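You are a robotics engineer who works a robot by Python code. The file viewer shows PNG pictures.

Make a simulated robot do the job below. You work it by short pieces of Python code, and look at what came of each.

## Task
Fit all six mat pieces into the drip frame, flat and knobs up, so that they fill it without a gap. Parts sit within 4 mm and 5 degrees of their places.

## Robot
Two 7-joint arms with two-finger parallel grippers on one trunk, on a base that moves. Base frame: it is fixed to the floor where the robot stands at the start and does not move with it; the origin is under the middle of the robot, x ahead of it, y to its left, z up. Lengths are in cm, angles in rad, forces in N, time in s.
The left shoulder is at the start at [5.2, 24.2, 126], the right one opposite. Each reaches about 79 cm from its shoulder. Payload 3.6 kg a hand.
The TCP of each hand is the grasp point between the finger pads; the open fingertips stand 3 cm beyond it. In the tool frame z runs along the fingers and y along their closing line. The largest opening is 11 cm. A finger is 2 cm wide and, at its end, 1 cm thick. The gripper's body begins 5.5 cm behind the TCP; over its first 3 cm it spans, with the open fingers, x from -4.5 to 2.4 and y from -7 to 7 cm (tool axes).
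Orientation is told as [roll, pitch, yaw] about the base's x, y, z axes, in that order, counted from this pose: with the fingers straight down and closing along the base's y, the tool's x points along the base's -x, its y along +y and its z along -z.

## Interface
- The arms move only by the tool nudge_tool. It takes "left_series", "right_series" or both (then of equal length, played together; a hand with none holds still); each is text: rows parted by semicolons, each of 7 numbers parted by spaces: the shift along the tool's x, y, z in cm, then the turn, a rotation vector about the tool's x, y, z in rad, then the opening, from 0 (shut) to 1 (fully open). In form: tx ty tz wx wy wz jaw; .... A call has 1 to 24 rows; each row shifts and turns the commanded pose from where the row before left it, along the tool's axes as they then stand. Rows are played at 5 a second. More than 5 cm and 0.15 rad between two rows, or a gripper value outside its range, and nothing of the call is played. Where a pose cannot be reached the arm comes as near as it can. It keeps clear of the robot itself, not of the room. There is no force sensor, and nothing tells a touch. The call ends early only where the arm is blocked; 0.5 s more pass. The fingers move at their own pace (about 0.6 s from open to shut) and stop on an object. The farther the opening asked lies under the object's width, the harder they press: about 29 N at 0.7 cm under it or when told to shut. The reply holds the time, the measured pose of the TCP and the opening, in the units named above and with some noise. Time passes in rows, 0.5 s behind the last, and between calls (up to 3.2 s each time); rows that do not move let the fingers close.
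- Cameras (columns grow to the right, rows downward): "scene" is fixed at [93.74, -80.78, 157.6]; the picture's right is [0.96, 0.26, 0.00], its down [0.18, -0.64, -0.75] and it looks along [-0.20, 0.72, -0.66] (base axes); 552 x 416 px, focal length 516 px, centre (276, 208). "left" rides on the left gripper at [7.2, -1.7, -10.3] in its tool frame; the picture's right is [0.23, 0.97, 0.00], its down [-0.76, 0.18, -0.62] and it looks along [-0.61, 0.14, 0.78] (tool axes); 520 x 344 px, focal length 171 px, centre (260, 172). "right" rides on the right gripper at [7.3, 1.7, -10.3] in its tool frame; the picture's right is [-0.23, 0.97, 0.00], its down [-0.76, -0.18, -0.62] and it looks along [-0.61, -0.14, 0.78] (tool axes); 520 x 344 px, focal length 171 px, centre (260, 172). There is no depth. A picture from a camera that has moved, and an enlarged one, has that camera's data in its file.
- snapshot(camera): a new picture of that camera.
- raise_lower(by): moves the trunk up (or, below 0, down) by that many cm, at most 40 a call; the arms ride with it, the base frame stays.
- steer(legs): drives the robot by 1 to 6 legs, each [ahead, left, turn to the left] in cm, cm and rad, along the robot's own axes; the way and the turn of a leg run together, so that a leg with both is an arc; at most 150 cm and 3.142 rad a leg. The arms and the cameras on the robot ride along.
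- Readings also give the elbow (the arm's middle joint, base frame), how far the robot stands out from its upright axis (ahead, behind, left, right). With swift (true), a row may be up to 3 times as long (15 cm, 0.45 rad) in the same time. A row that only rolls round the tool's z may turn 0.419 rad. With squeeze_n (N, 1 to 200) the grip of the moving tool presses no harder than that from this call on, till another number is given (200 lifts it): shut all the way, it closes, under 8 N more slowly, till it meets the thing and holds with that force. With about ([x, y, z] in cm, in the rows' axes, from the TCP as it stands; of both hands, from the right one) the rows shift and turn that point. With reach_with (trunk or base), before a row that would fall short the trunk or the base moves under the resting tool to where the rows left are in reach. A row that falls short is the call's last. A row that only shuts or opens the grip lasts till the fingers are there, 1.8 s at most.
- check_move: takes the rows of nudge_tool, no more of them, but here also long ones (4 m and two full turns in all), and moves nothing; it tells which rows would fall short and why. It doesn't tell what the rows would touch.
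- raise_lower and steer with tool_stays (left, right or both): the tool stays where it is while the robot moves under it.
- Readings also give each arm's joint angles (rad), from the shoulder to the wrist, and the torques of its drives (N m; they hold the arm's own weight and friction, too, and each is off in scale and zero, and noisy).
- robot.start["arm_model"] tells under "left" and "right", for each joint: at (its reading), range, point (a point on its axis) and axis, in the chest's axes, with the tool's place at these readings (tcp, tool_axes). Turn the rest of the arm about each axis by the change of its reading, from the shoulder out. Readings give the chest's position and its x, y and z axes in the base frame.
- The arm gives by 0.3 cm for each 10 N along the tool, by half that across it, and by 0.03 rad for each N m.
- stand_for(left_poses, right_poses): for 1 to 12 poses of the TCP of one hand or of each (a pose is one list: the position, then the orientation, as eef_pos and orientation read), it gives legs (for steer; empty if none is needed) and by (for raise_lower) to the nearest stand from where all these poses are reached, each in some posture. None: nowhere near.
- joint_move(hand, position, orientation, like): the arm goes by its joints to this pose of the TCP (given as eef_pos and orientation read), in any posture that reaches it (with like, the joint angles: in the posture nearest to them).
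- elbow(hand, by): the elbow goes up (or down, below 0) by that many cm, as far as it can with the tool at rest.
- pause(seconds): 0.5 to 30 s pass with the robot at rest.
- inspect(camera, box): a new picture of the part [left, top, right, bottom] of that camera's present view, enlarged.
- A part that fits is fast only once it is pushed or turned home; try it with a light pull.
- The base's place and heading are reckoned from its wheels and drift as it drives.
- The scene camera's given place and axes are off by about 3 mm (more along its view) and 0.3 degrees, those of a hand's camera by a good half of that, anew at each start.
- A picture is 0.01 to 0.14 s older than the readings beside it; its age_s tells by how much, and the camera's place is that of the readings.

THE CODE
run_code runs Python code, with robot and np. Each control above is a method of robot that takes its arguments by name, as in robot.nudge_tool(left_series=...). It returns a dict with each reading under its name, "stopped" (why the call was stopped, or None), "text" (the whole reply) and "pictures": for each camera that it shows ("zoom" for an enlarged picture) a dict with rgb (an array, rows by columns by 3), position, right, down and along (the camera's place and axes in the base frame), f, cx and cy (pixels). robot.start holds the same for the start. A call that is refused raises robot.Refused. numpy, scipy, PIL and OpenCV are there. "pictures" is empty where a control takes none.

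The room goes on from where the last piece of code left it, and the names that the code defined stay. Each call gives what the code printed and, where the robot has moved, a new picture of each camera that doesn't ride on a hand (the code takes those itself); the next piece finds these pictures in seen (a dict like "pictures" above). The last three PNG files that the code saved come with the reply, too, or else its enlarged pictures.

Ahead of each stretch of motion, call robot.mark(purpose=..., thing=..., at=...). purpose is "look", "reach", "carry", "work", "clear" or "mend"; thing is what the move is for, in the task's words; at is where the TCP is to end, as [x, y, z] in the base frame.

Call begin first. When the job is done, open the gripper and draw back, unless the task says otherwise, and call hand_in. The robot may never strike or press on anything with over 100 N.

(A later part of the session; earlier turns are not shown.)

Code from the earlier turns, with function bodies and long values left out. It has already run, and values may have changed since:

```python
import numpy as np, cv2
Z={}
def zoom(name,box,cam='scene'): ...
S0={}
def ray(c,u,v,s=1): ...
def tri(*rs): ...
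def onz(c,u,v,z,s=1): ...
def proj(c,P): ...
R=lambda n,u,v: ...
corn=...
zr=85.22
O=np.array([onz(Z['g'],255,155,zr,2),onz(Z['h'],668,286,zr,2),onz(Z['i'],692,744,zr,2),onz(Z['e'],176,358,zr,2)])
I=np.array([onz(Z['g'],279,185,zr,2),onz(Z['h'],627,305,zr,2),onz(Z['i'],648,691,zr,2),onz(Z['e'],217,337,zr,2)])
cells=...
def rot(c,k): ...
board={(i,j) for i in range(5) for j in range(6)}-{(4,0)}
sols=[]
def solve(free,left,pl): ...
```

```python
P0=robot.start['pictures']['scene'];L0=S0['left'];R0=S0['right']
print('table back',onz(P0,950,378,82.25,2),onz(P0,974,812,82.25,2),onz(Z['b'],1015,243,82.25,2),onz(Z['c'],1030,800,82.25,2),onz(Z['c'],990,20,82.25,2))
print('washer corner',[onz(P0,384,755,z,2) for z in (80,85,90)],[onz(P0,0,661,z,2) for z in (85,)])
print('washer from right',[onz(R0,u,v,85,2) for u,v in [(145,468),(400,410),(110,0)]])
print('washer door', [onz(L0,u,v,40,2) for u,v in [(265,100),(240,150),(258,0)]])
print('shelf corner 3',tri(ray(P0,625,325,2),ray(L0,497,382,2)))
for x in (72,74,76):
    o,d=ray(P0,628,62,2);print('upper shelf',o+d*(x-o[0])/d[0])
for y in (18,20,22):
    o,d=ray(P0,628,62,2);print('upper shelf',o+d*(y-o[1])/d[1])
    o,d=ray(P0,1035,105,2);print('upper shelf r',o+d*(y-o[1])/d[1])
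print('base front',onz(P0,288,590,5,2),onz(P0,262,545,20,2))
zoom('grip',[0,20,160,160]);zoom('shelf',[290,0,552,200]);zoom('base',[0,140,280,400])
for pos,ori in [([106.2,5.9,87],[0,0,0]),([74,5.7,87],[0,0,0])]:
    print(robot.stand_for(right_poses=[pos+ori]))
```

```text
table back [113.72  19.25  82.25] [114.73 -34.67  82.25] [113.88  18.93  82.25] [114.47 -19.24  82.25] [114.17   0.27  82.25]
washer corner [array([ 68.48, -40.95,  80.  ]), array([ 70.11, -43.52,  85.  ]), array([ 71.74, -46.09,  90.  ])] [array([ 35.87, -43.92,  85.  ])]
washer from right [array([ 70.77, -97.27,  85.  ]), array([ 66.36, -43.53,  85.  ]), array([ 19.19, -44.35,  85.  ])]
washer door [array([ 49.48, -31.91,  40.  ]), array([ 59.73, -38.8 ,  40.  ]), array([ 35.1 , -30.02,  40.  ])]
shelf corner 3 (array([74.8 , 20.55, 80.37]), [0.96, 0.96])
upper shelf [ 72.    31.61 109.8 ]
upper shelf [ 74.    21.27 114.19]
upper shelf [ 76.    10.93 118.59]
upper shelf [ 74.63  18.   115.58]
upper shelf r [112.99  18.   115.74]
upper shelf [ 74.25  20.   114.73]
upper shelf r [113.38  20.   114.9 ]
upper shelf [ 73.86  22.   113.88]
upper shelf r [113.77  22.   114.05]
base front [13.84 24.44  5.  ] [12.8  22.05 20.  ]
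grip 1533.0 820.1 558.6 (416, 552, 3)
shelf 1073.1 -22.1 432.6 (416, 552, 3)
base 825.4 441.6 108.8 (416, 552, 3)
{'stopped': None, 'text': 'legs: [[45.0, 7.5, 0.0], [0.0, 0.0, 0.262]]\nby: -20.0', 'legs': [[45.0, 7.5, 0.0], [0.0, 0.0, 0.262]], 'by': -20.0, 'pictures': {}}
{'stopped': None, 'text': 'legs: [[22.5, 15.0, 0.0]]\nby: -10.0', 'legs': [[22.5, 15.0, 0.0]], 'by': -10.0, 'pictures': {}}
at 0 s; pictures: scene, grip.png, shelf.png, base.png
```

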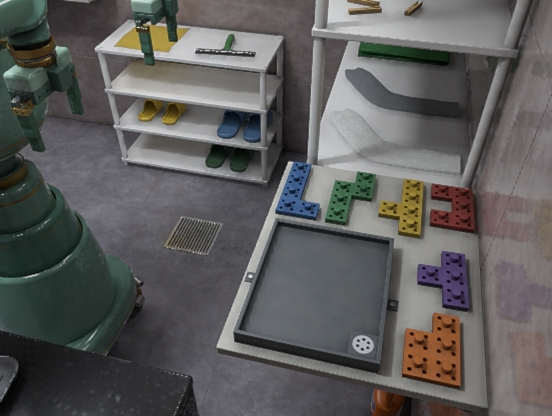

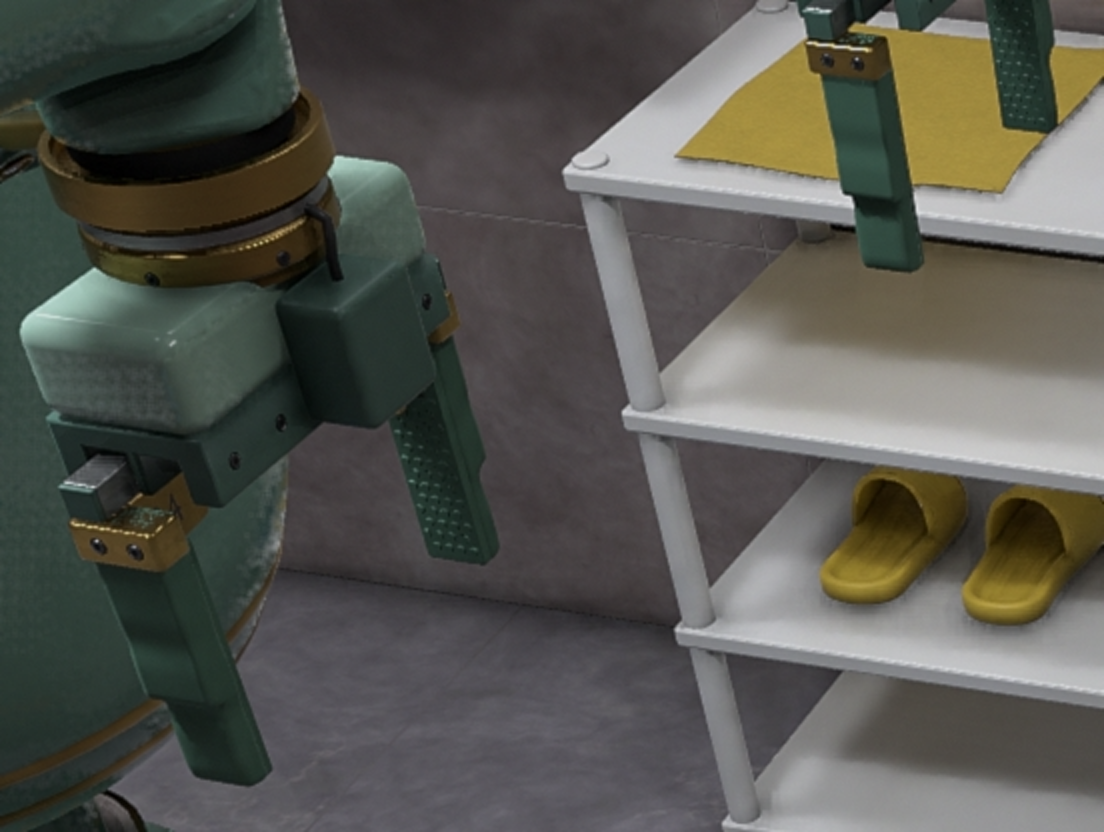

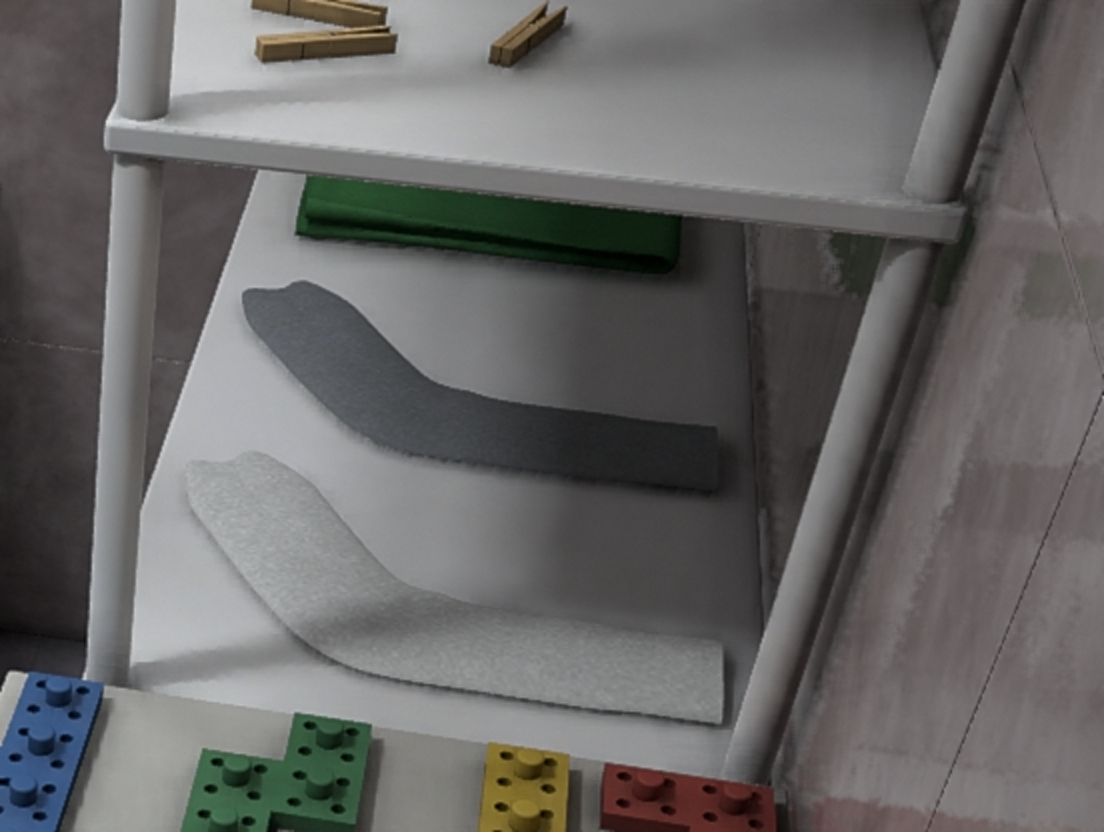

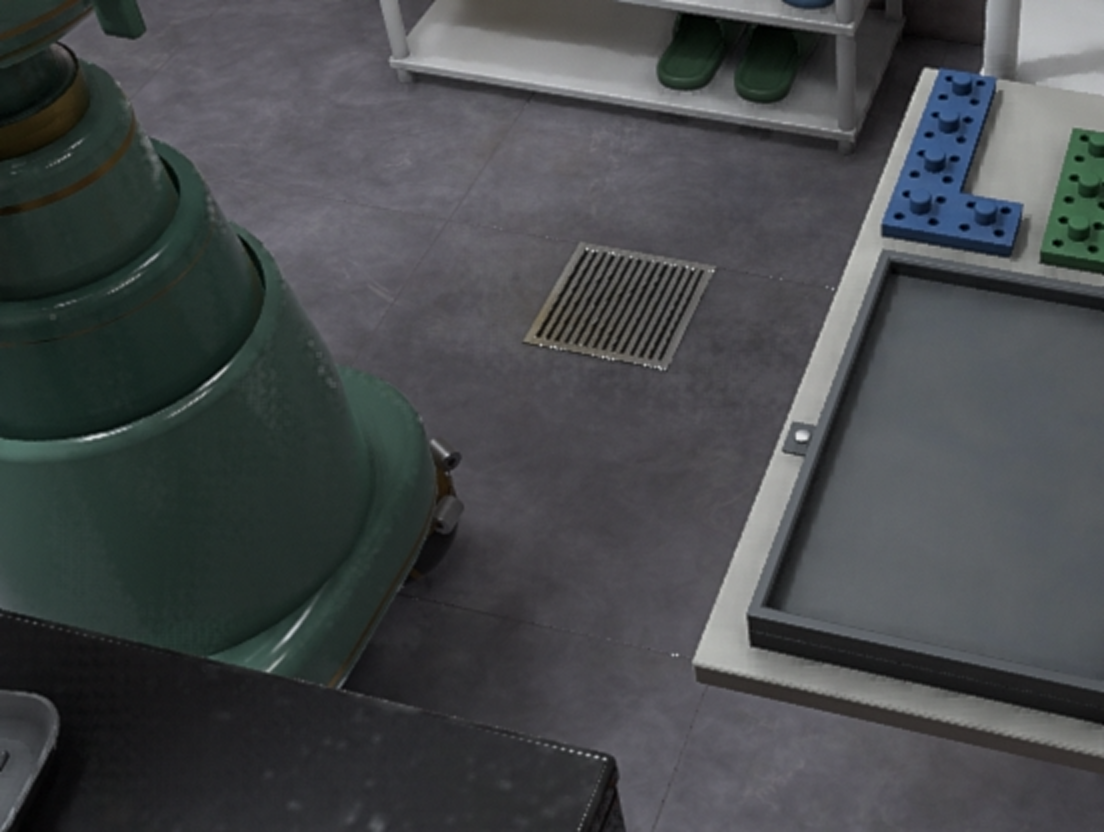

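```python
from scipy.spatial.transform import Rotation as Rot
from scipy.optimize import least_squares
AM=robot.start['arm_model']['right']
AX=np.array(AM['axis']);AX/=np.linalg.norm(AX,axis=1)[:,None];PT=np.array(AM['point']);Q0=np.array(AM['at']);RG=np.array(AM['range'])
def fk(q):
    Rm=np.eye(3);t=np.zeros(3);pts=[]
    for i in range(7):
        pts.append(Rm@PT[i]+t)
        Ri=Rot.from_rotvec(AX[i]*(q[i]-Q0[i])).as_matrix()
        t=t+Rm@(PT[i]-Ri@PT[i]);Rm=Rm@Ri
    return Rm@np.array(AM['tcp'])+t,Rm@np.array(AM['tool_axes']).T,np.array(pts)
D0=np.diag([-1.,1,-1])
def Rz(a): return Rot.from_euler('z',a).as_matrix()
def Rtool(o): return Rot.from_euler('xyz',o).as_matrix()@D0
CA=np.array(robot.start['chest axes']).T;CP=np.array(robot.start['chest position'])
x,Rm,_=fk(Q0);print(CA@x+CP,CA@Rm)
def track(q,stand,pos,yaw,n=12):
    bx,by,h,dz=stand
    Rc=Rz(h)@CA;pc=Rz(h)@CP+[bx,by,dz]
    x0,R0_,_=fk(q);x0=Rc@x0+pc
    y0=track.yaw
    for s in np.linspace(0,1,n+1)[1:]:
        xt=Rc.T@(x0+(np.array(pos)-x0)*s-pc);Rt=Rc.T@Rz(y0+(yaw-y0)*s)@D0
        qp=q.copy()
        def f(qq):
            x,Rm,_=fk(qq);return np.r_[(x-xt),30*Rot.from_matrix(Rm@Rt.T).as_rotvec(),0.1*(qq-qp),0.03*(qq-Q0)[:4]]
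        q=least_squares(f,q,max_nfev=20).x
    track.yaw=yaw
    x,Rm,pts=fk(q)
    return q,np.linalg.norm(Rc@x+pc-pos),Rc@pts[3]+pc
d=np.radians
seq=[('y pick',[100.1,6.1,87],-20),('y place',[81.1,-30.9,88],-110),('r pick',[106.2,5.9,87],-30),('r place',[85.5,-21.8,88],-120),
('o pick',[103.7,-26.5,87],-40),('o place',[80.9,-21.9,88],-220),('g pick',[84.65,10.4,87],-20),('g place',[94.3,-17.1,88],-200),
('p pick',[104.9,-10.8,87],-110),('p place',[85.3,-17.3,88],-20),('b pick',[73.9,5.7,87],0),('b place',[80.7,-8.3,88],-90)]
for stand in [(40,-3,0.7,0),(40,-3,0.7,-8),(42,0,0.4,-8)]:
    print(stand,'left hand',Rz(stand[2])@[41.3,16.2,110]+[stand[0],stand[1],stand[3]],'right',Rz(stand[2])@[37.5,-17.4,110]+[stand[0],stand[1],stand[3]])
    q=Q0.copy();track.yaw=stand[2]
    for n,pos,yw in seq:
        q,e,el=track(q,stand,pos,d(yw),6);print(n,q,round(e,2),el)
print(RG.T)
```

```text
[ 37.25 -17.43 110.36] [[-1. -0. -0.]
 [-0.  1.  0.]
 [ 0.  0. -1.]]
(40, -3, 0.7, 0) left hand [ 61.15  36.   110.  ] right [ 79.89   7.85 110.  ]
y pick [ 1.26  0.77 -1.59  1.29 -2.19  1.44 -1.94] 0.0 [ 89.38 -18.6  116.65]
y place [ 1.07  1.94 -2.    2.24 -2.35  0.81 -0.22] 0.0 [ 72.75 -46.32 130.04]
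r pick [ 1.38  0.65 -1.78  0.93 -1.91  1.34 -2.  ] 0.0 [ 89.59 -14.48 118.13]
r place [ 1.2   1.69 -1.91  2.2  -2.36  1.07  0.04] 0.0 [ 78.79 -42.89 125.66]
o pick [ 1.3   1.46 -1.87  1.42 -1.8   1.08 -2.09] 0.0 [ 83.53 -38.11 123.22]
o place [ 1.38  1.73 -2.17  2.34 -2.54  1.11  1.91] 0.0 [ 77.26 -44.   125.35]
g pick [ 1.64  0.57 -2.23  1.75 -2.02  1.07 -1.14] 0.0 [ 90.11 -11.73 123.84]
g place [ 1.41  1.47 -1.96  1.9  -2.15  1.15  1.25] 0.0 [ 83.5  -38.2  123.63]
p pick [ 1.45  1.12 -1.96  1.37 -1.86  1.16 -0.58] 0.0 [ 88.68 -28.82 121.82]
p place [ 1.44  1.56 -2.11  2.21 -2.41  1.16 -1.59] 0.0 [ 81.54 -40.38 124.06]
b pick [ 1.36  0.68 -1.98  2.12 -2.53  1.44 -1.26] 0.0 [ 89.51 -15.87 117.36]
b place [ 1.15  1.27 -1.79  2.29 -2.58  1.38 -0.1 ] 0.0 [ 85.97 -33.73 119.79]
(40, -3, 0.7, -8) left hand [ 61.15  36.   102.  ] right [ 79.89   7.85 102.  ]
y pick [ 1.42  0.85 -1.59  1.45 -2.19  1.62 -1.96] 0.0 [ 90.3  -20.32 112.63]
y place [ 1.33  2.21 -1.89  2.39 -2.22  1.21 -0.62] 0.0 [ 64.57 -48.77 122.66]
r pick [ 1.51  0.75 -1.74  1.12 -2.    1.53 -1.98] 0.0 [ 90.58 -17.09 114.11]
r place [ 1.42  1.87 -1.84  2.35 -2.28  1.39 -0.2 ] 0.0 [ 74.43 -45.73 118.94]
o pick [ 1.44  1.59 -1.75  1.57 -1.96  1.38 -2.16] 0.0 [ 81.17 -40.82 117.2 ]
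o place [ 1.68  1.98 -2.11  2.51 -2.45  1.52  1.55] 0.0 [ 70.86 -47.34 116.49]
g pick [ 1.74  0.68 -2.08  1.89 -2.03  1.32 -1.24] 0.0 [ 90.68 -14.85 118.81]
g place [ 1.59  1.59 -1.89  2.04 -2.17  1.46  1.1 ] 0.0 [ 81.16 -40.82 117.13]
p pick [ 1.6   1.23 -1.89  1.52 -1.98  1.42 -0.64] 0.0 [ 87.78 -31.64 116.52]
p place [ 1.53  1.72 -1.92  2.37 -2.33  1.46 -1.81] 0.0 [ 78.17 -43.35 117.43]
b pick [ 1.47  0.75 -1.83  2.28 -2.43  1.64 -1.34] 0.0 [ 90.36 -17.16 112.66]
b place [ 1.32  1.37 -1.7   2.45 -2.45  1.59 -0.21] 0.0 [ 85.23 -35.8  114.83]
(42, 0, 0.4, -8) left hand [ 73.73  31.   102.  ] right [ 83.32  -1.42 102.  ]
y pick [ 1.44  0.44 -1.6   1.21 -2.22  1.66 -2.11] 0.0 [ 86.8  -18.98 111.66]
y place [ 1.27  1.82 -1.69  2.32 -2.24  1.35 -0.64] 0.0 [ 64.05 -50.56 119.67]
r pick [ 1.5   0.29 -1.71  0.78 -2.02  1.59 -2.19] 0.0 [ 86.43 -14.14 112.78]
r place [ 1.33  1.47 -1.65  2.24 -2.3   1.52 -0.28] 0.0 [ 73.29 -46.43 116.05]
o pick [ 1.5   1.18 -1.74  1.41 -2.01  1.47 -2.23] 0.0 [ 80.05 -40.36 115.33]
o place [ 1.35  1.54 -1.73  2.4  -2.37  1.51  1.58] 0.0 [ 71.49 -47.56 116.56]
g pick [ 1.66  0.36 -1.97  1.72 -2.03  1.4  -1.41] 0.0 [ 87.23 -16.2  117.13]
g place [ 1.43  1.2  -1.65  1.89 -2.21  1.57  1.  ] 0.0 [ 79.59 -40.8  114.74]
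p pick [ 1.55  0.82 -1.8   1.31 -2.    1.49 -0.75] 0.0 [ 85.62 -30.47 114.92]
p place [ 1.66  1.31 -2.    2.25 -2.27  1.48 -1.84] 0.0 [ 77.4  -43.29 117.01]
b pick [ 1.51  0.45 -1.86  2.15 -2.37  1.62 -1.47] 0.0 [ 87.05 -19.13 112.96]
b place [ 1.34  1.03 -1.65  2.32 -2.46  1.71 -0.38] 0.0 [ 82.13 -36.75 112.13]
[[-1.15 -0.4  -2.57  0.03 -2.86 -2.86 -3.  ]
 [ 2.97  2.57  2.57  2.51  2.86  2.86  3.  ]]
at 0 s; pictures: none, as the robot has not moved
```

```python
src=r'''
import numpy as np, cv2
from PIL import Image
from scipy.spatial.transform import Rotation as Rot
from scipy.optimize import least_squares
from scipy.ndimage import map_coordinates, gaussian_filter1d
A=4.5
G=dict(s=0.06,t=1.2,h=1.15,rh=0.38,rk=0.8,hk=1.2,ox=12.13,oy=14.41,ix=11.35,iy=13.6,zr=3.0,zf=1.5,ch=0.2,rd=1.8,zd=2.7,rdd=0.95,rdot=0.29,adot=0.0)
CELLS={'blue':[(0,0),(1,0),(0,1),(0,2),(0,3)],'green':[(0,0),(0,1),(0,2),(1,2),(1,3)],'yellow':[(1,0),(1,1),(1,2),(1,3),(0,1)],
'red':[(0,0),(1,0),(1,1),(1,2),(0,2)],'purple':[(1,0),(1,1),(1,2),(0,1)],'orange':[(0,0),(1,0),(0,1),(1,1),(1,2)]}
def T_(p=(0,0,0),R=None,yaw=None):
    T=np.eye(4);T[:3,3]=p
    if R is not None:T[:3,:3]=R
    if yaw is not None:T[:3,:3]=Rot.from_euler('z',yaw).as_matrix()
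    return T
def expT(v): return T_(v[:3],Rot.from_rotvec(v[3:6]).as_matrix())
def logT(T): return np.r_[T[:3,3],Rot.from_matrix(T[:3,:3]).as_rotvec()]
inv=np.linalg.inv
def app(T,P): return np.asarray(P,float)@T[:3,:3].T+T[:3,3]
def camT(c):
    M=np.array([c['right'],c['down'],c['along']],float).T
    U,_,V=np.linalg.svd(M);return T_(c['position'],U@V)
def pr(c,Tco,P):
    Q=app(Tco,P);w=np.maximum(Q[...,2],1e-3)
    return np.stack([c['cx']+c['f']*Q[...,0]/w,c['cy']+c['f']*Q[...,1]/w],-1)
def yawof(T): return np.arctan2(T[1,0],T[0,0])
def piece_pts(name,g,bottom=True):
    # origin: centre of cell (0,0) on the underside. returns points, tangents, outward normals, kind
    cs=CELLS[name];P=[];Tn=[];N=[];K=[]
    u=np.linspace(-1.8,1.8,9);an=np.arange(20)*np.pi/10+0.1
    for (i,j) in cs:
        c=np.array([i*A,j*A,0.])
        for n in [(1,0),(-1,0),(0,1),(0,-1)]:
            if (i+n[0],j+n[1]) in cs: continue
            n=np.array([n[0],n[1],0.]);t=np.array([-n[1],n[0],0.])
            for z,k in ((g['t'],0),(0,1)):
                P.append(c+n*(A/2-g['s'])+u[:,None]*t+[0,0,z]);Tn.append(np.tile(t,(9,1)));N.append(np.tile(n,(9,1)));K.append([k]*9)
        e=np.c_[np.cos(an),np.sin(an),0*an];tt=np.c_[-np.sin(an),np.cos(an),0*an]
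        for sx in(-1,1):
            for sy in(-1,1):
                P.append(c+[sx*g['h'],sy*g['h'],g['t']]+g['rh']*e);Tn.append(tt);N.append(e);K.append([2]*20)
    return np.vstack(P),np.vstack(Tn),np.vstack(N),np.concatenate(K)
def frame_pts(g):
    P=[];Tn=[];N=[];K=[]
    for n in [(1,0),(-1,0),(0,1),(0,-1)]:
        n=np.array([n[0],n[1],0.]);t=np.array([-n[1],n[0],0.])
        o,i_=(g['ox'],g['ix']) if n[0] else (g['oy'],g['iy'])
        L=13.2 if n[0] else 11.0
        u=np.linspace(-L,L,70)
        for d,z,k,nn in ((o,g['zr'],0,n),(o,0,1,n),(i_,g['zf'],3,-n),(i_,g['zr']-g['ch'],4,-n),(i_+g['ch'],g['zr'],5,-n)):
            P.append(n*d+u[:,None]*t+[0,0,z]);Tn.append(np.tile(t,(70,1)));N.append(np.tile(nn,(70,1)));K.append([k]*70)
    c=np.array([2*A,-2.5*A,g['zd']])
    for cc,r,m in [(c,g['rd'],60)]+[(c+g['rdd']*np.array([np.cos(g['adot']+k*np.pi/3),np.sin(g['adot']+k*np.pi/3),0]),g['rdot'],12) for k in range(6)]:
        an=np.arange(m)*2*np.pi/m;e=np.c_[np.cos(an),np.sin(an),0*an]
        P.append(cc+r*e);Tn.append(np.c_[-np.sin(an),np.cos(an),0*an]);N.append(e);K.append([2]*m)
    return np.vstack(P),np.vstack(Tn),np.vstack(N),np.concatenate(K)
def model(name,g): return frame_pts(g) if name=='frame' else piece_pts(name,g)
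def boxes(name,g):
    if name=='frame':
        z=g['zr']-0.02;e=0.03
        return [([-g['ox']+e,-g['oy']+e,0],[g['ox']-e,g['oy']-e,g['zf']-e]),
          ([g['ix']+e,-g['oy']+e,0],[g['ox']-e,g['oy']-e,z-g['ch']]),([-g['ox']+e,-g['oy']+e,0],[-g['ix']-e,g['oy']-e,z-g['ch']]),
          ([-g['ox']+e,g['iy']+e,0],[g['ox']-e,g['oy']-e,z-g['ch']]),([-g['ox']+e,-g['oy']+e,0],[g['ox']-e,-g['iy']-e,z-g['ch']]),
          ([g['ix']+g['ch']+e,-g['oy']+e,0],[g['ox']-e,g['oy']-e,z]),([-g['ox']+e,-g['oy']+e,0],[-g['ix']-g['ch']-e,g['oy']-e,z]),
          ([-g['ox']+e,g['iy']+g['ch']+e,0],[g['ox']-e,g['oy']-e,z]),([-g['ox']+e,-g['oy']+e,0],[g['ox']-e,-g['iy']-g['ch']-e,z]),
          ([6.75,-13.5,0],[11.25,-9,g['zd']-0.03])]
    h=A/2-g['s']-0.02
    return [([i*A-h,j*A-h,0.02],[i*A+h,j*A+h,g['t']-0.02]) for i,j in CELLS[name]]
def hitbox(o,P,lo,hi):
    d=P-o;d=np.where(abs(d)<1e-9,1e-9,d)
    t1=(np.array(lo)-o)/d;t2=(np.array(hi)-o)/d
    a=np.minimum(t1,t2).max(1);b=np.maximum(t1,t2).min(1)
    return (a<b)&(a<1)&(b>0)
def hitcyl(o,P,c,r,z0,z1):
    d=P-o;ta=np.clip((z1-o[2])/d[:,2],0,1);tb=np.clip((z0-o[2])/d[:,2],0,1)
    t=((c-o[:2])*d[:,:2]).sum(1)/(d[:,:2]**2).sum(1);t=np.clip(t,np.minimum(ta,tb),np.maximum(ta,tb))
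    return (np.linalg.norm(o[:2]+t[:,None]*d[:,:2]-c,axis=1)<r)&(ta!=tb)
def visible(Pw,o,objs,g,tool=None,gap=11,hand=False):
    v=np.ones(len(Pw),bool)
    for n,T in objs.items():
        Ti=inv(T);oo=app(Ti,o);PP=app(Ti,Pw)
        for lo,hi in boxes(n,g): v&=~hitbox(oo,PP,lo,hi)
        if n!='frame':
            for i,j in CELLS[n]: v&=~hitcyl(oo,PP,np.array([i*A,j*A]),g['rk']+0.1,g['t'],g['t']+g['hk']+0.05)
    if tool is not None:
        Ti=inv(tool);oo=app(Ti,o);PP=app(Ti,Pw)
        bs=[([-1.15,gap/2-0.15,0],[1.15,gap/2+1.15,3.1]),([-1.15,-gap/2-1.15,0],[1.15,-gap/2+0.15,3.1]),
            ([-1.25,gap/2-0.15,-6],[1.25,gap/2+1.8,0.6]),([-1.25,-gap/2-1.8,-6],[1.25,-gap/2+0.15,0.6]),
            ([-1.5,-gap/2-2.2,-6],[1.5,gap/2+2.2,-3.7]),([-2.5,-6.2,-11.5],[2.5,6.2,-5.45])]
        if not hand: bs+=[([-4.7,-3,-11.5],[0,3,-5.4]),([-4.5,-4.5,-24],[4.5,4.5,-11])]
        for lo,hi in bs: v&=~hitbox(oo,PP,lo,hi)
    return v
def measure(c,Tco,name,g,vis,rng,thr=3.0,kinds=None):
    P,Tn,N,K=model(name,g)
    o=inv(Tco)[:3,3];facing=((o-P)*N).sum(1)/np.linalg.norm(o-P,axis=1)
    uv=pr(c,Tco,P);t=pr(c,Tco,P+0.01*Tn)-uv;t/=np.linalg.norm(t,axis=1)[:,None]+1e-12;n=np.c_[-t[:,1],t[:,0]]
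    H,W=c['rgb'].shape[:2];dep=app(Tco,P)[:,2];sc=c['f']/np.maximum(dep,1e-3)
    ok=vis&(dep>1)&(uv[:,0]>4)&(uv[:,0]<W-4)&(uv[:,1]>4)&(uv[:,1]<H-4)
    ok&=~(np.isin(K,(1,3,4))&(facing<0.25))
    ok&=~((K==0)&(facing>0)&(facing*sc*1.2<5))
    if kinds is not None: ok&=np.isin(K,kinds)
    idx=np.where(ok)[0]
    if len(idx)==0: return None
    if 'fl' not in c: c['fl']=cv2.GaussianBlur(c['rgb'].astype(np.float32),(0,0),0.6)
    rp=np.maximum(rng*sc[idx],1.6);M=min(rp.max(),40)+2;s=np.arange(-M,M+0.01,0.25)
    prof=0
    for dt in(-0.7,0,0.7):
        xy=uv[idx,None]+n[idx,None]*s[None,:,None]+dt*t[idx,None]-0.5
        prof=prof+np.stack([map_coordinates(c['fl'][...,k],[xy[...,1],xy[...,0]],order=1,mode='nearest') for k in range(3)],-1)/3
    gr=np.linalg.norm(gaussian_filter1d(prof,2.5,axis=1,order=1,mode='nearest'),axis=2)*4
    pk=np.zeros_like(gr,bool);pk[:,1:-1]=(gr[:,1:-1]>gr[:,:-2])&(gr[:,1:-1]>=gr[:,2:])
    sco=np.where(pk&(abs(s)[None]<=rp[:,None]),gr*np.exp(-0.5*(s[None]/rp[:,None])**2),0)
    j=np.clip(sco.argmax(1),1,len(s)-2);r=np.arange(len(idx));good=(sco[r,j]>0)&(gr[r,j]>thr)
    a,b,cc=gr[r,j-1],gr[r,j],gr[r,j+1];off=s[j]+0.25*np.clip(0.5*(a-cc)/(a-2*b+cc-1e-9),-1,1)
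    idx=idx[good]
    if len(idx)==0: return None
    return dict(c=c,name=name,idx=idx,uv=uv[idx]+n[idx]*off[good,None],n=n[idx],P=P[idx],K=K[idx],w=np.minimum(1,b[good]/10)**0.5,sc=sc[idx])
def resid(m,Tco,P=None):
    return ((pr(m['c'],Tco,m['P'] if P is None else P[m['idx']])-m['uv'])*m['n']).sum(1)
def draw(c,items,fn,g=G,S=2):
    im=cv2.resize(c['rgb'],None,fx=S,fy=S,interpolation=cv2.INTER_CUBIC).copy()
    for uv,col in items:
        for u,v in uv:
            if abs(u)<3000 and abs(v)<3000: cv2.circle(im,(int((u*S-.5)*16),int((v*S-.5)*16)),16,col,-1,cv2.LINE_AA,4)
    Image.fromarray(im).save(fn)
'''
open('vis.py','w').write(src);exec(src)
ZT=82.25
OB={'blue':T_([74.0,1.15,ZT],yaw=d(1.2)),'green':T_([84.82,1.33,ZT],yaw=d(1.1)),'yellow':T_([95.65,1.45,ZT],yaw=d(1.1)),'red':T_([106.32,5.88,ZT],yaw=d(0.95)),
'purple':T_([105.1,-15.35,ZT],yaw=d(2.8)),'orange':T_([103.78,-31.0,ZT],yaw=d(1.1)),'frame':T_([85.48,-19.44,ZT],yaw=d(1.05))}
TS=camT(P0)
for nm,obs in (('a',['blue','green','frame']),('d',['orange']),('i',['frame'])):
    c=Z[nm];it=[]
    for n in obs:
        P=app(OB[n],model(n,G)[0]);v=visible(P,TS[:3,3],OB,G);it.append((pr(c,inv(TS),P[v]),(255,255,0)))
    draw(c,it,'ov_'+nm+'.png')
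```

```text
at 0 s; pictures: ov_a.png, ov_d.png, ov_i.png
```

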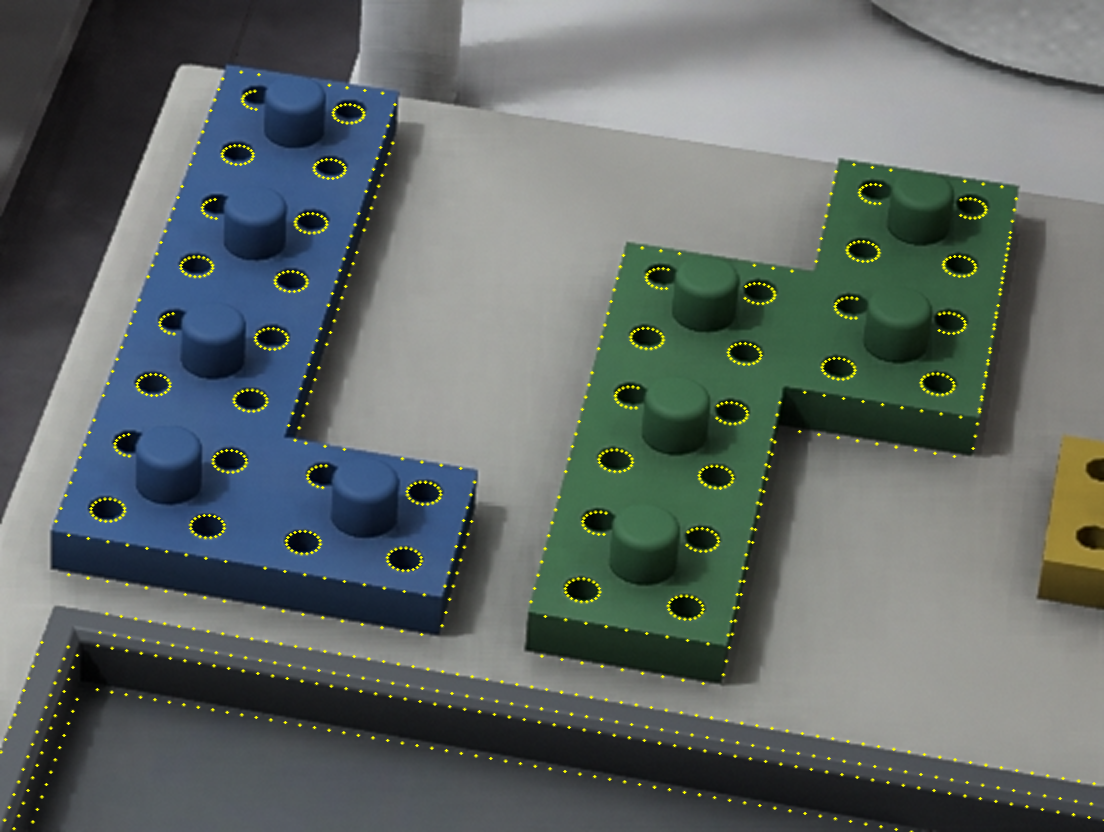

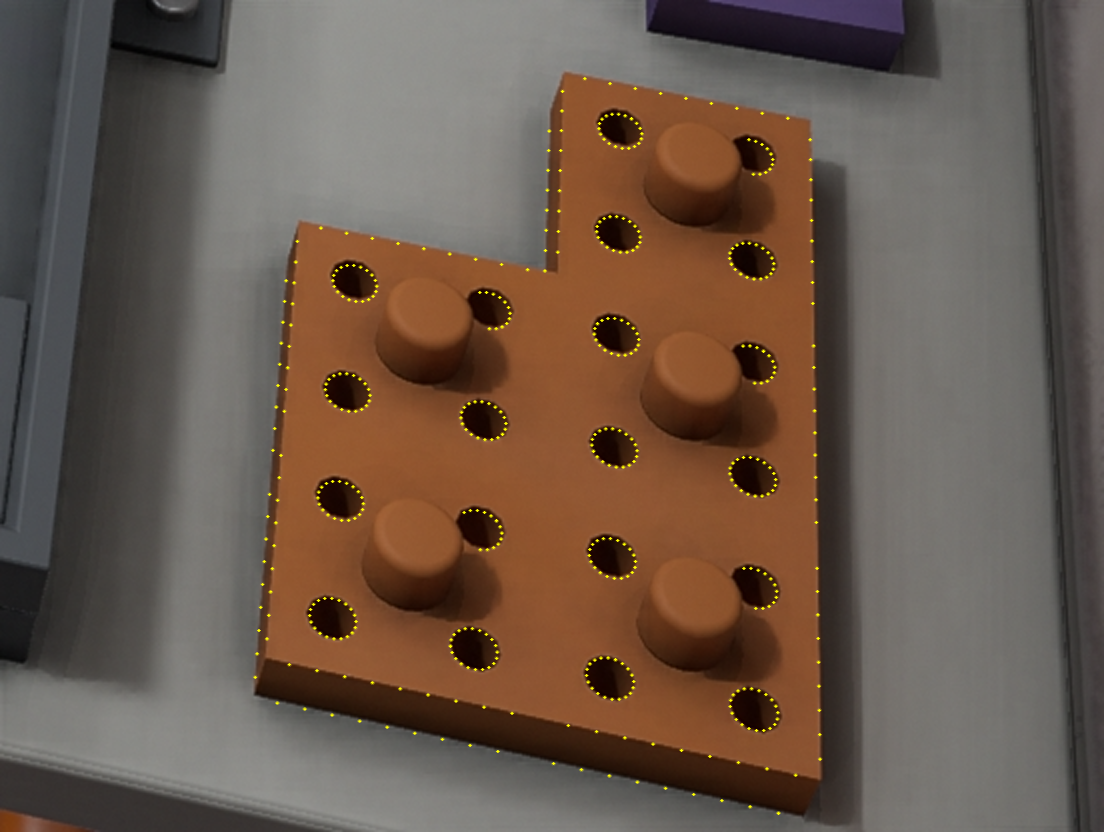

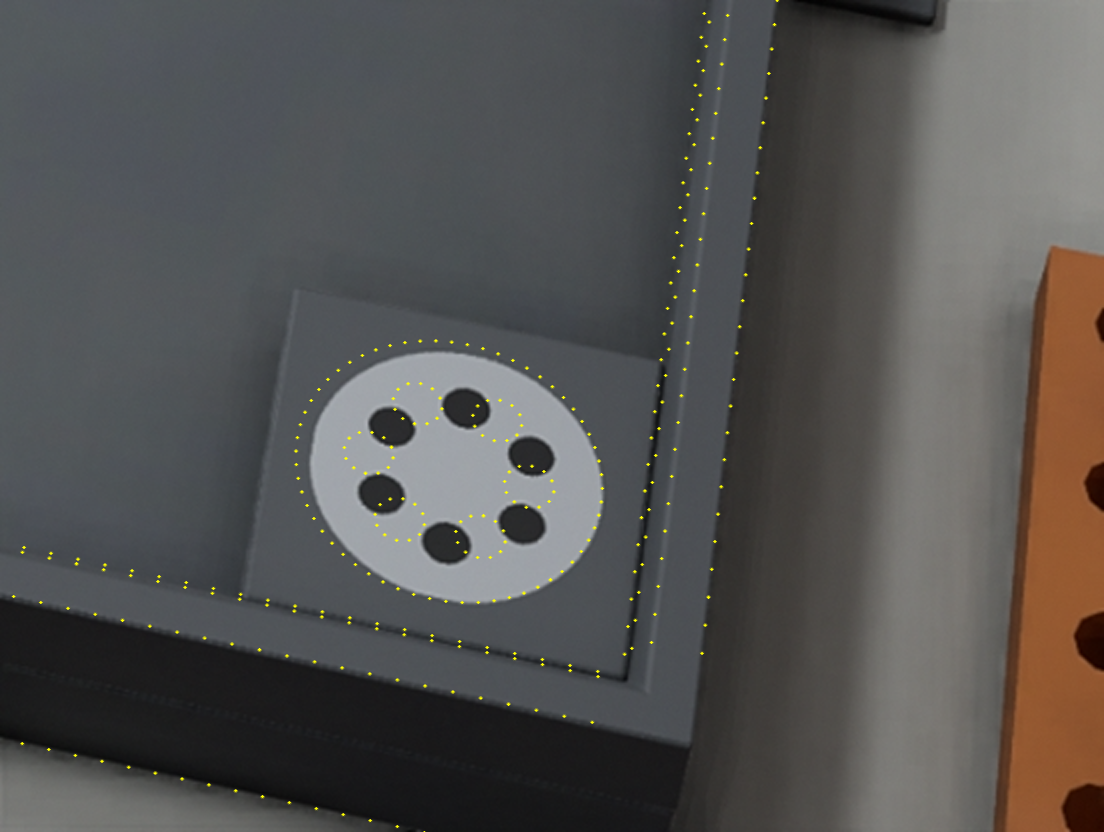

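```python
src=src.replace("c=np.array([2*A,-2.5*A,g['zd']])","c=np.array([2*A+g['dx'],-2.5*A-g['dx'],g['zd']])").replace("adot=0.0)","adot=np.pi/6,dx=0.07)").replace("rd=1.8","rd=1.71").replace("rdd=0.95,rdot=0.29","rdd=0.94,rdot=0.27").replace("h=1.15,rh=0.38","h=1.17,rh=0.37")
open('vis.py','w').write(src);exec(src)
import io,contextlib,time
def tile(cam,box):
    return robot.inspect(camera=cam,box=[int(b) for b in box])['pictures']['zoom']
tiles=[tile('scene',[x,y,x+92,y+69]) for y in (155,216,277,330) for x in (225,308,391)]
keys=['s','t','h','rh','ox','oy','ix','iy','zr','zf','rd','zd','rdd','rdot','dx','ch']
names=list(OB)
def unpack(x):
    g=dict(G);g.update({k:G[k]+x[i] for i,k in enumerate(keys)});k=len(keys)
    Tc=T_(TS[:3,3]+[0,0,x[k]],Rot.from_rotvec([x[k+1],x[k+2],0]).as_matrix()@TS[:3,:3]);k+=3
    ob={n:OB[n]@T_([x[k+3*i],x[k+3*i+1],0],yaw=x[k+3*i+2]) for i,n in enumerate(names)}
    return g,Tc,ob
for rng in (0.15,0.08,0.05):
    ms=[]
    for n in names:
        v=visible(app(OB[n],model(n,G)[0]),TS[:3,3],OB,G)
        for c in tiles:
            m=measure(c,inv(TS)@OB[n],n,G,v,rng,thr=2.0)
            if m: ms.append(m)
    def f(x):
        g,Tc,ob=unpack(x);Ps={n:model(n,g)[0] for n in names};Ti=inv(Tc)
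        return np.concatenate([resid(m,Ti@ob[m['name']],Ps[m['name']])*m['w'] for m in ms]+[x[:len(keys)]*1.0])
    s=least_squares(f,np.zeros(len(keys)+3+21),loss='cauchy',f_scale=0.4,x_scale='jac',max_nfev=15)
    G,TS,OB=unpack(s.x);print(len(s.fun),np.median(abs(s.fun)))
print({k:round(G[k],3) for k in keys})
print(TS[:3,3],np.degrees(logT(TS@inv(camT(P0)))[3:]))
for n in names: print(n,OB[n][:3,3],round(np.degrees(yawof(OB[n])),2))
for n in names:
    for k in range(6):
        r=np.concatenate([resid(m,inv(TS)@OB[n],model(n,G)[0])[m['K']==k] for m in ms if m['name']==n])
        if len(r): print(n,k,len(r),round(np.median(r),2),round(np.median(abs(r)),2),end=' | ')
    print()
```

```text
4236 0.2585561706113748
4199 0.10084718697814571
4195 0.09840419495867252
{'s': np.float64(0.061), 't': np.float64(1.182), 'h': np.float64(1.17), 'rh': np.float64(0.394), 'ox': np.float64(12.091), 'oy': np.float64(14.354), 'ix': np.float64(11.328), 'iy': np.float64(13.594), 'zr': np.float64(2.901), 'zf': np.float64(1.31), 'rd': np.float64(1.709), 'zd': np.float64(2.776), 'rdd': np.float64(0.953), 'rdot': np.float64(0.269), 'dx': np.float64(0.075), 'ch': np.float64(0.179)}
[ 93.74 -80.78 157.49] [-0.12 -0.18 -0.  ]
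blue [74.28  0.7  82.25] 1.1
green [85.08  0.91 82.25] 1.11
yellow [95.87  1.11 82.25] 1.11
red [106.59   5.58  82.25] 1.11
purple [105.32 -15.63  82.25] 2.99
orange [103.99 -31.24  82.25] 1.11
frame [ 85.71 -19.79  82.25] 1.11
blue 0 76 0.02 0.09 | blue 1 35 -0.06 0.07 | blue 2 391 0.12 0.12 | 
green 0 76 -0.03 0.06 | green 1 21 -0.1 0.1 | green 2 376 0.09 0.1 | 
yellow 0 76 0.05 0.1 | yellow 1 33 0.08 0.08 | yellow 2 417 -0.04 0.08 | 
red 0 80 0.0 0.06 | red 1 27 0.06 0.06 | red 2 419 -0.01 0.07 | 
purple 0 94 -0.04 0.11 | purple 1 18 0.01 0.07 | purple 2 346 -0.02 0.09 | 
orange 0 83 -0.03 0.11 | orange 1 18 -0.03 0.07 | orange 2 452 -0.08 0.12 | 
frame 0 369 -0.03 0.15 | frame 1 81 0.01 0.06 | frame 2 206 0.0 0.14 | frame 3 62 0.0 0.35 | frame 4 82 -0.02 0.08 | frame 5 341 0.02 0.14 |
at 0 s; pictures: 032_zoom.png, 033_zoom.png, 034_zoom.png
```

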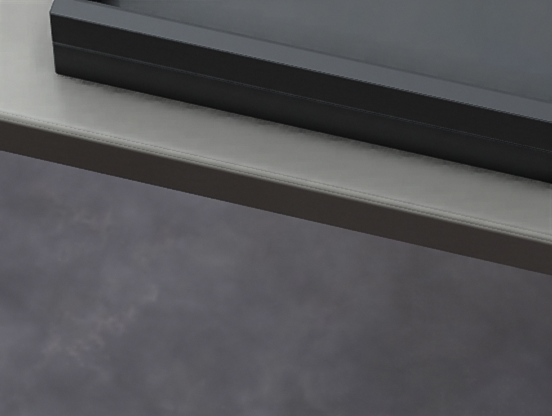

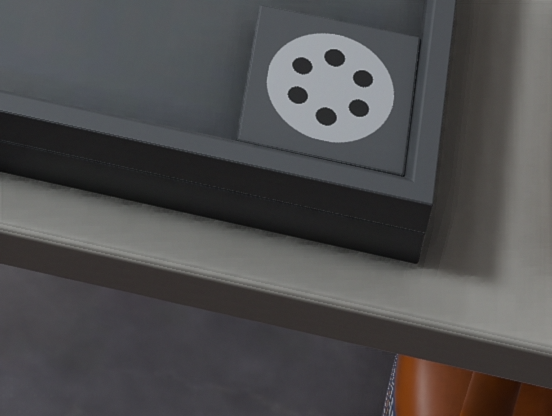

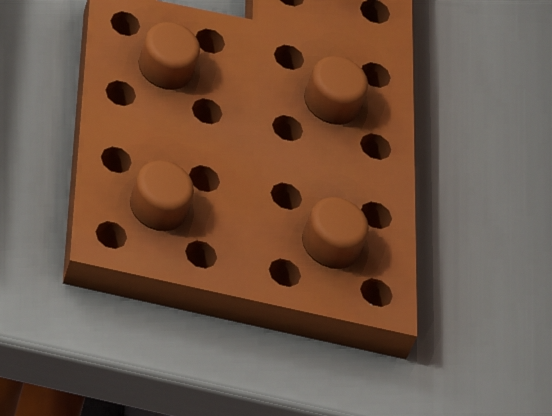

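```python
c=tiles[-1];it=[];an=np.linspace(0,2*np.pi,40)
for (i,j) in CELLS['orange']:
    for z,r,col in ((G['t'],0.8,(255,255,0)),(G['t']+1.2,0.8,(0,255,255))):
        it.append((pr(c,inv(TS)@OB['orange'],np.c_[i*A+r*np.cos(an),j*A+r*np.sin(an),0*an+z]),col))
draw(c,it,'knob.png',S=3)
def toolT(r,h='right'): return T_(r[h+'_eef_pos'],Rtool(r[h+'_orientation']))
def rows_of(T0,Ts,jaws):
    out=[];T=T0
    for Tn,j in zip(Ts,jaws):
        v=logT(inv(T)@Tn);out.append(' '.join('%.4f'%a for a in v)+' %.3f'%j);T=Tn
    return '; '.join(out)
def P_(pos,yaw): return T_(pos,Rz(yaw)@D0)
Tst=toolT(robot.start)
for stand in [(40,-4,0.7)]:
    Bi=inv(T_([stand[0],stand[1],0],yaw=stand[2]))
    for part in (seq[:4],seq[4:8],seq[8:]):
        Ts=[];yp=40;pp=(inv(Bi)@Tst)[:3,3]
        for n,pos,yw in part:
            pos=np.array(pos)+[0.2,-0.3,0]
            Ts.append(Bi@P_((pp+pos)/2+[0,0,5],d((yp+yw)/2)));Ts.append(Bi@P_(pos,d(yw)));yp=yw;pp=pos
        r=robot.check_move(right_series=rows_of(Tst,Ts,[0.3]*len(Ts)));print(stand,[q[0] for q in part],r['text'])
print(r.keys())
```

```text
(40, -4, 0.7) ['y pick', 'y place', 'r pick', 'r place'] every row is in reach
(40, -4, 0.7) ['o pick', 'o place', 'g pick', 'g place'] every row is in reach
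(40, -4, 0.7) ['p pick', 'p place', 'b pick', 'b place'] every row is in reach
dict_keys(['stopped', 'text', 'every row is in reach', 'pictures'])
at 0 s; pictures: scene, knob.png
```

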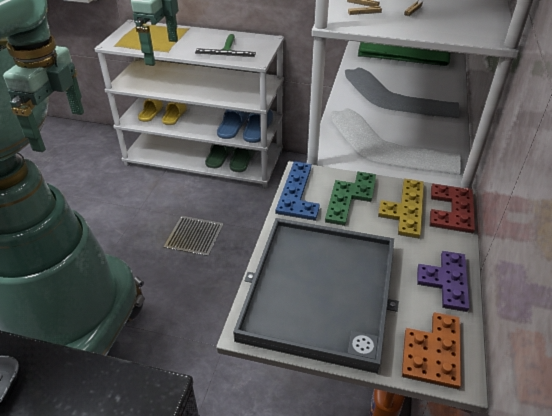

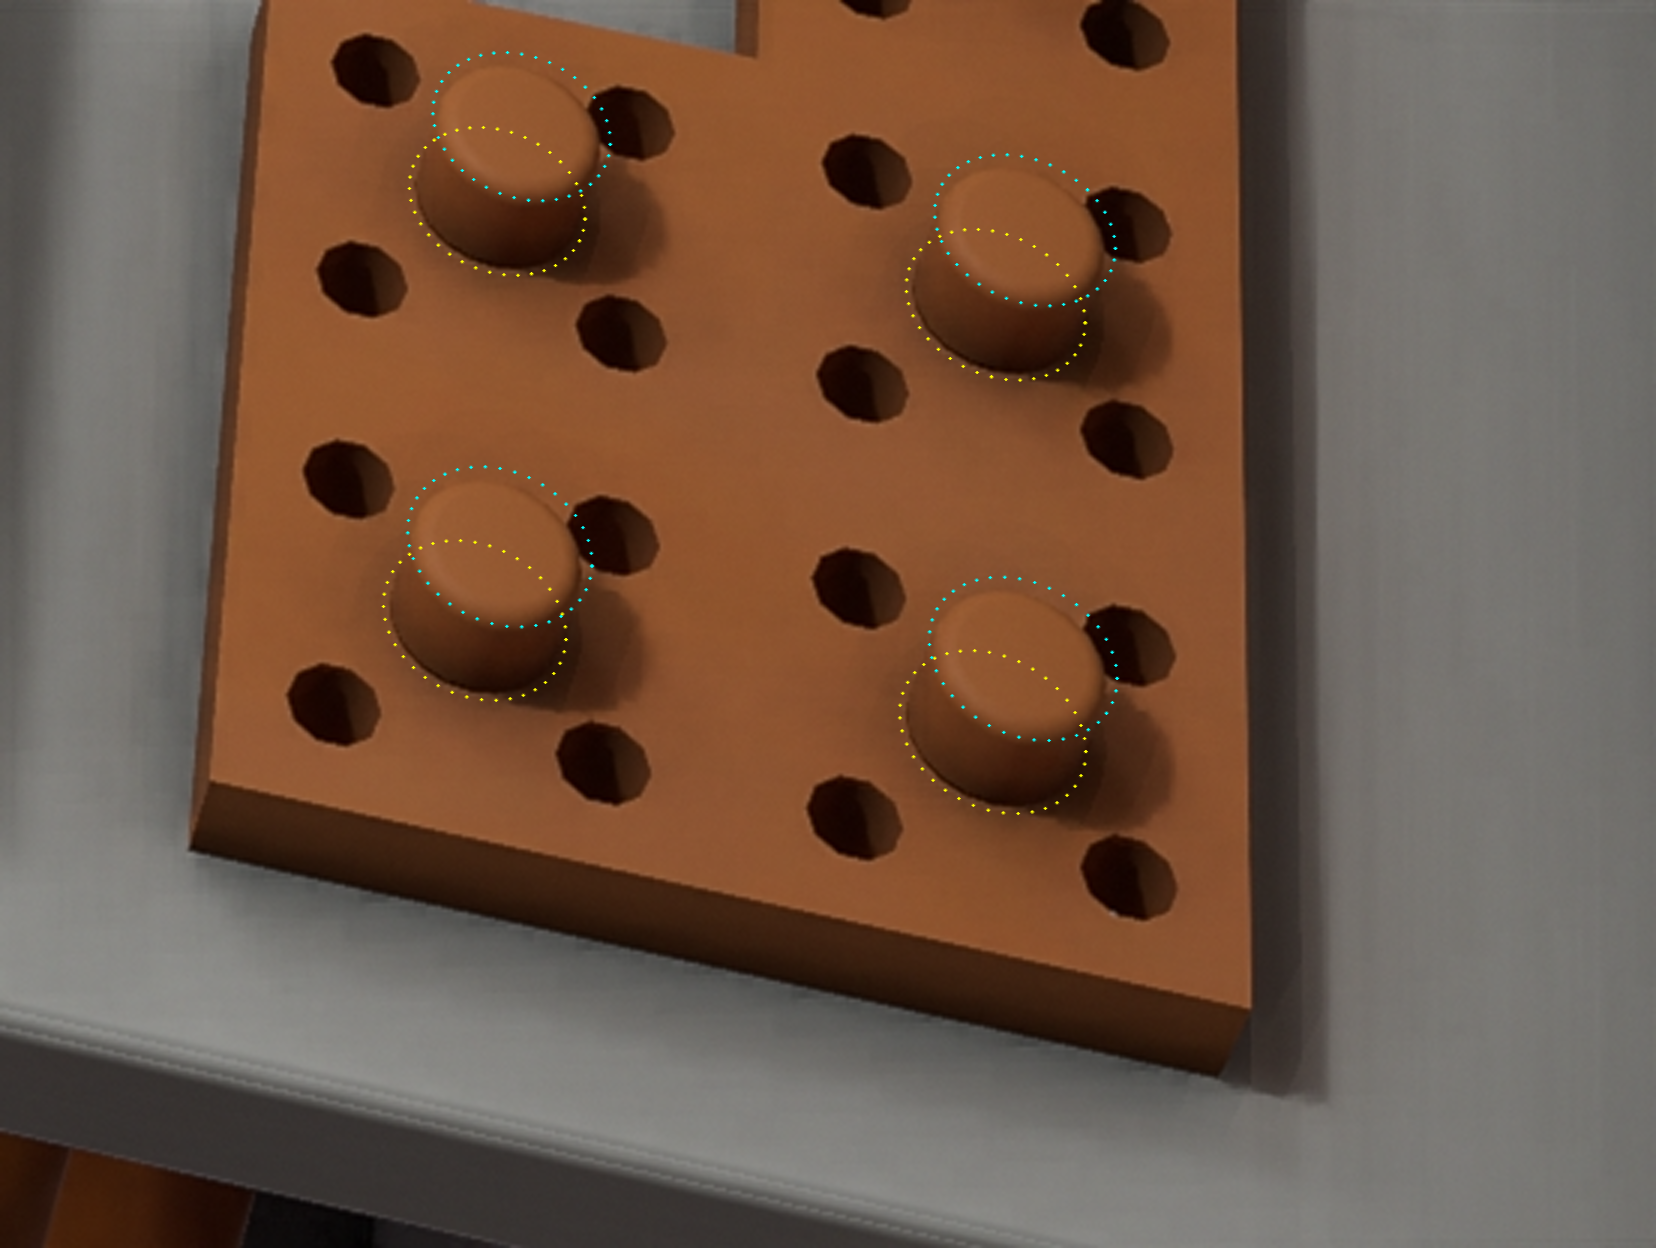

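```python
G['rk']=0.75
v=Rz(-0.7)@np.array([40-0.16,-4-0.18,0])
robot.mark(purpose='reach',thing='yellow mat piece',at=[79.9,6.9,110.2])
r=robot.steer(legs=[[0,0,0.7],[float(v[0]),float(v[1]),0]])
print(r['text']);last=r
```

```text
time_s: 6.0
left_eef_pos: [60.68, 36.0, 109.9]
left_orientation: [0.0, 0.002, 0.719]
left_finger_gap: 11.01
left_joint angles: [1.688, 0.731, -1.506, 2.007, 2.293, -2.009, 1.946]
left_joint torques: [11.89, 0.21, 4.51, -0.09, 0.02, 0.02, 0.01]
left_elbow: [34.41, 49.07, 126.94]
right_eef_pos: [79.63, 8.03, 110.07]
right_orientation: [0.0, 0.0, 0.72]
right_finger_gap: 10.97
right_joint angles: [1.765, 0.819, -1.578, 2.182, -2.098, 1.934, -2.407]
right_joint torques: [13.71, -1.93, 6.43, -1.19, 0.03, 0.07, -0.04]
right_elbow: [91.21, -18.36, 128.4]
trunk travel left (down, up): [-37.5, 38.8]
robot x, y, heading: [40.2, -3.72, 0.72]
stands out: [47.1, 32.4, 49.2, 51.1]
chest position: [42.67, -1.35, 126.13]
chest axes: [[0.7495, 0.656, -0.0893], [-0.6587, 0.7524, -0.0003], [0.067, 0.0591, 0.996]]
at 6 s; pictures: scene
```

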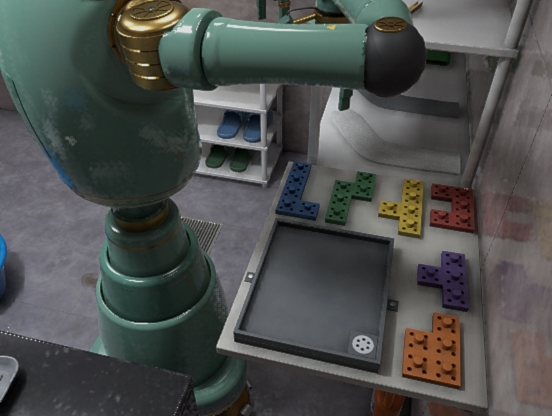

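```python
r=robot.snapshot(camera='right');c=r['pictures']['right'];print(r['text'])
Tc=camT(c);it=[]
for n in OB:
    P=app(OB[n],model(n,G)[0]);v=visible(P,Tc[:3,3],OB,G,toolT(last),11,True);it.append((pr(c,inv(Tc),P[v]),(255,255,0)))
draw(c,it,'ov.png',S=3)
print(inv(toolT(last))@Tc)
for k in range(3):
    cc=robot.snapshot(camera='right')['pictures']['right'];print(cc['position'],np.round(cc['along'],4).tolist())
```

```text
taken
[[ -0.23  -0.76  -0.61   7.1 ]
 [  0.97  -0.18  -0.14   1.78]
 [ -0.    -0.62   0.78 -10.53]
 [  0.     0.     0.     1.  ]]
[ 73.12   4.69 120.6 ] [0.5494, 0.2937, -0.7823]
[ 73.12   4.69 120.6 ] [0.5494, 0.2937, -0.7823]
[ 73.12   4.69 120.6 ] [0.5494, 0.2937, -0.7823]
at 6 s; pictures: ov.png
```

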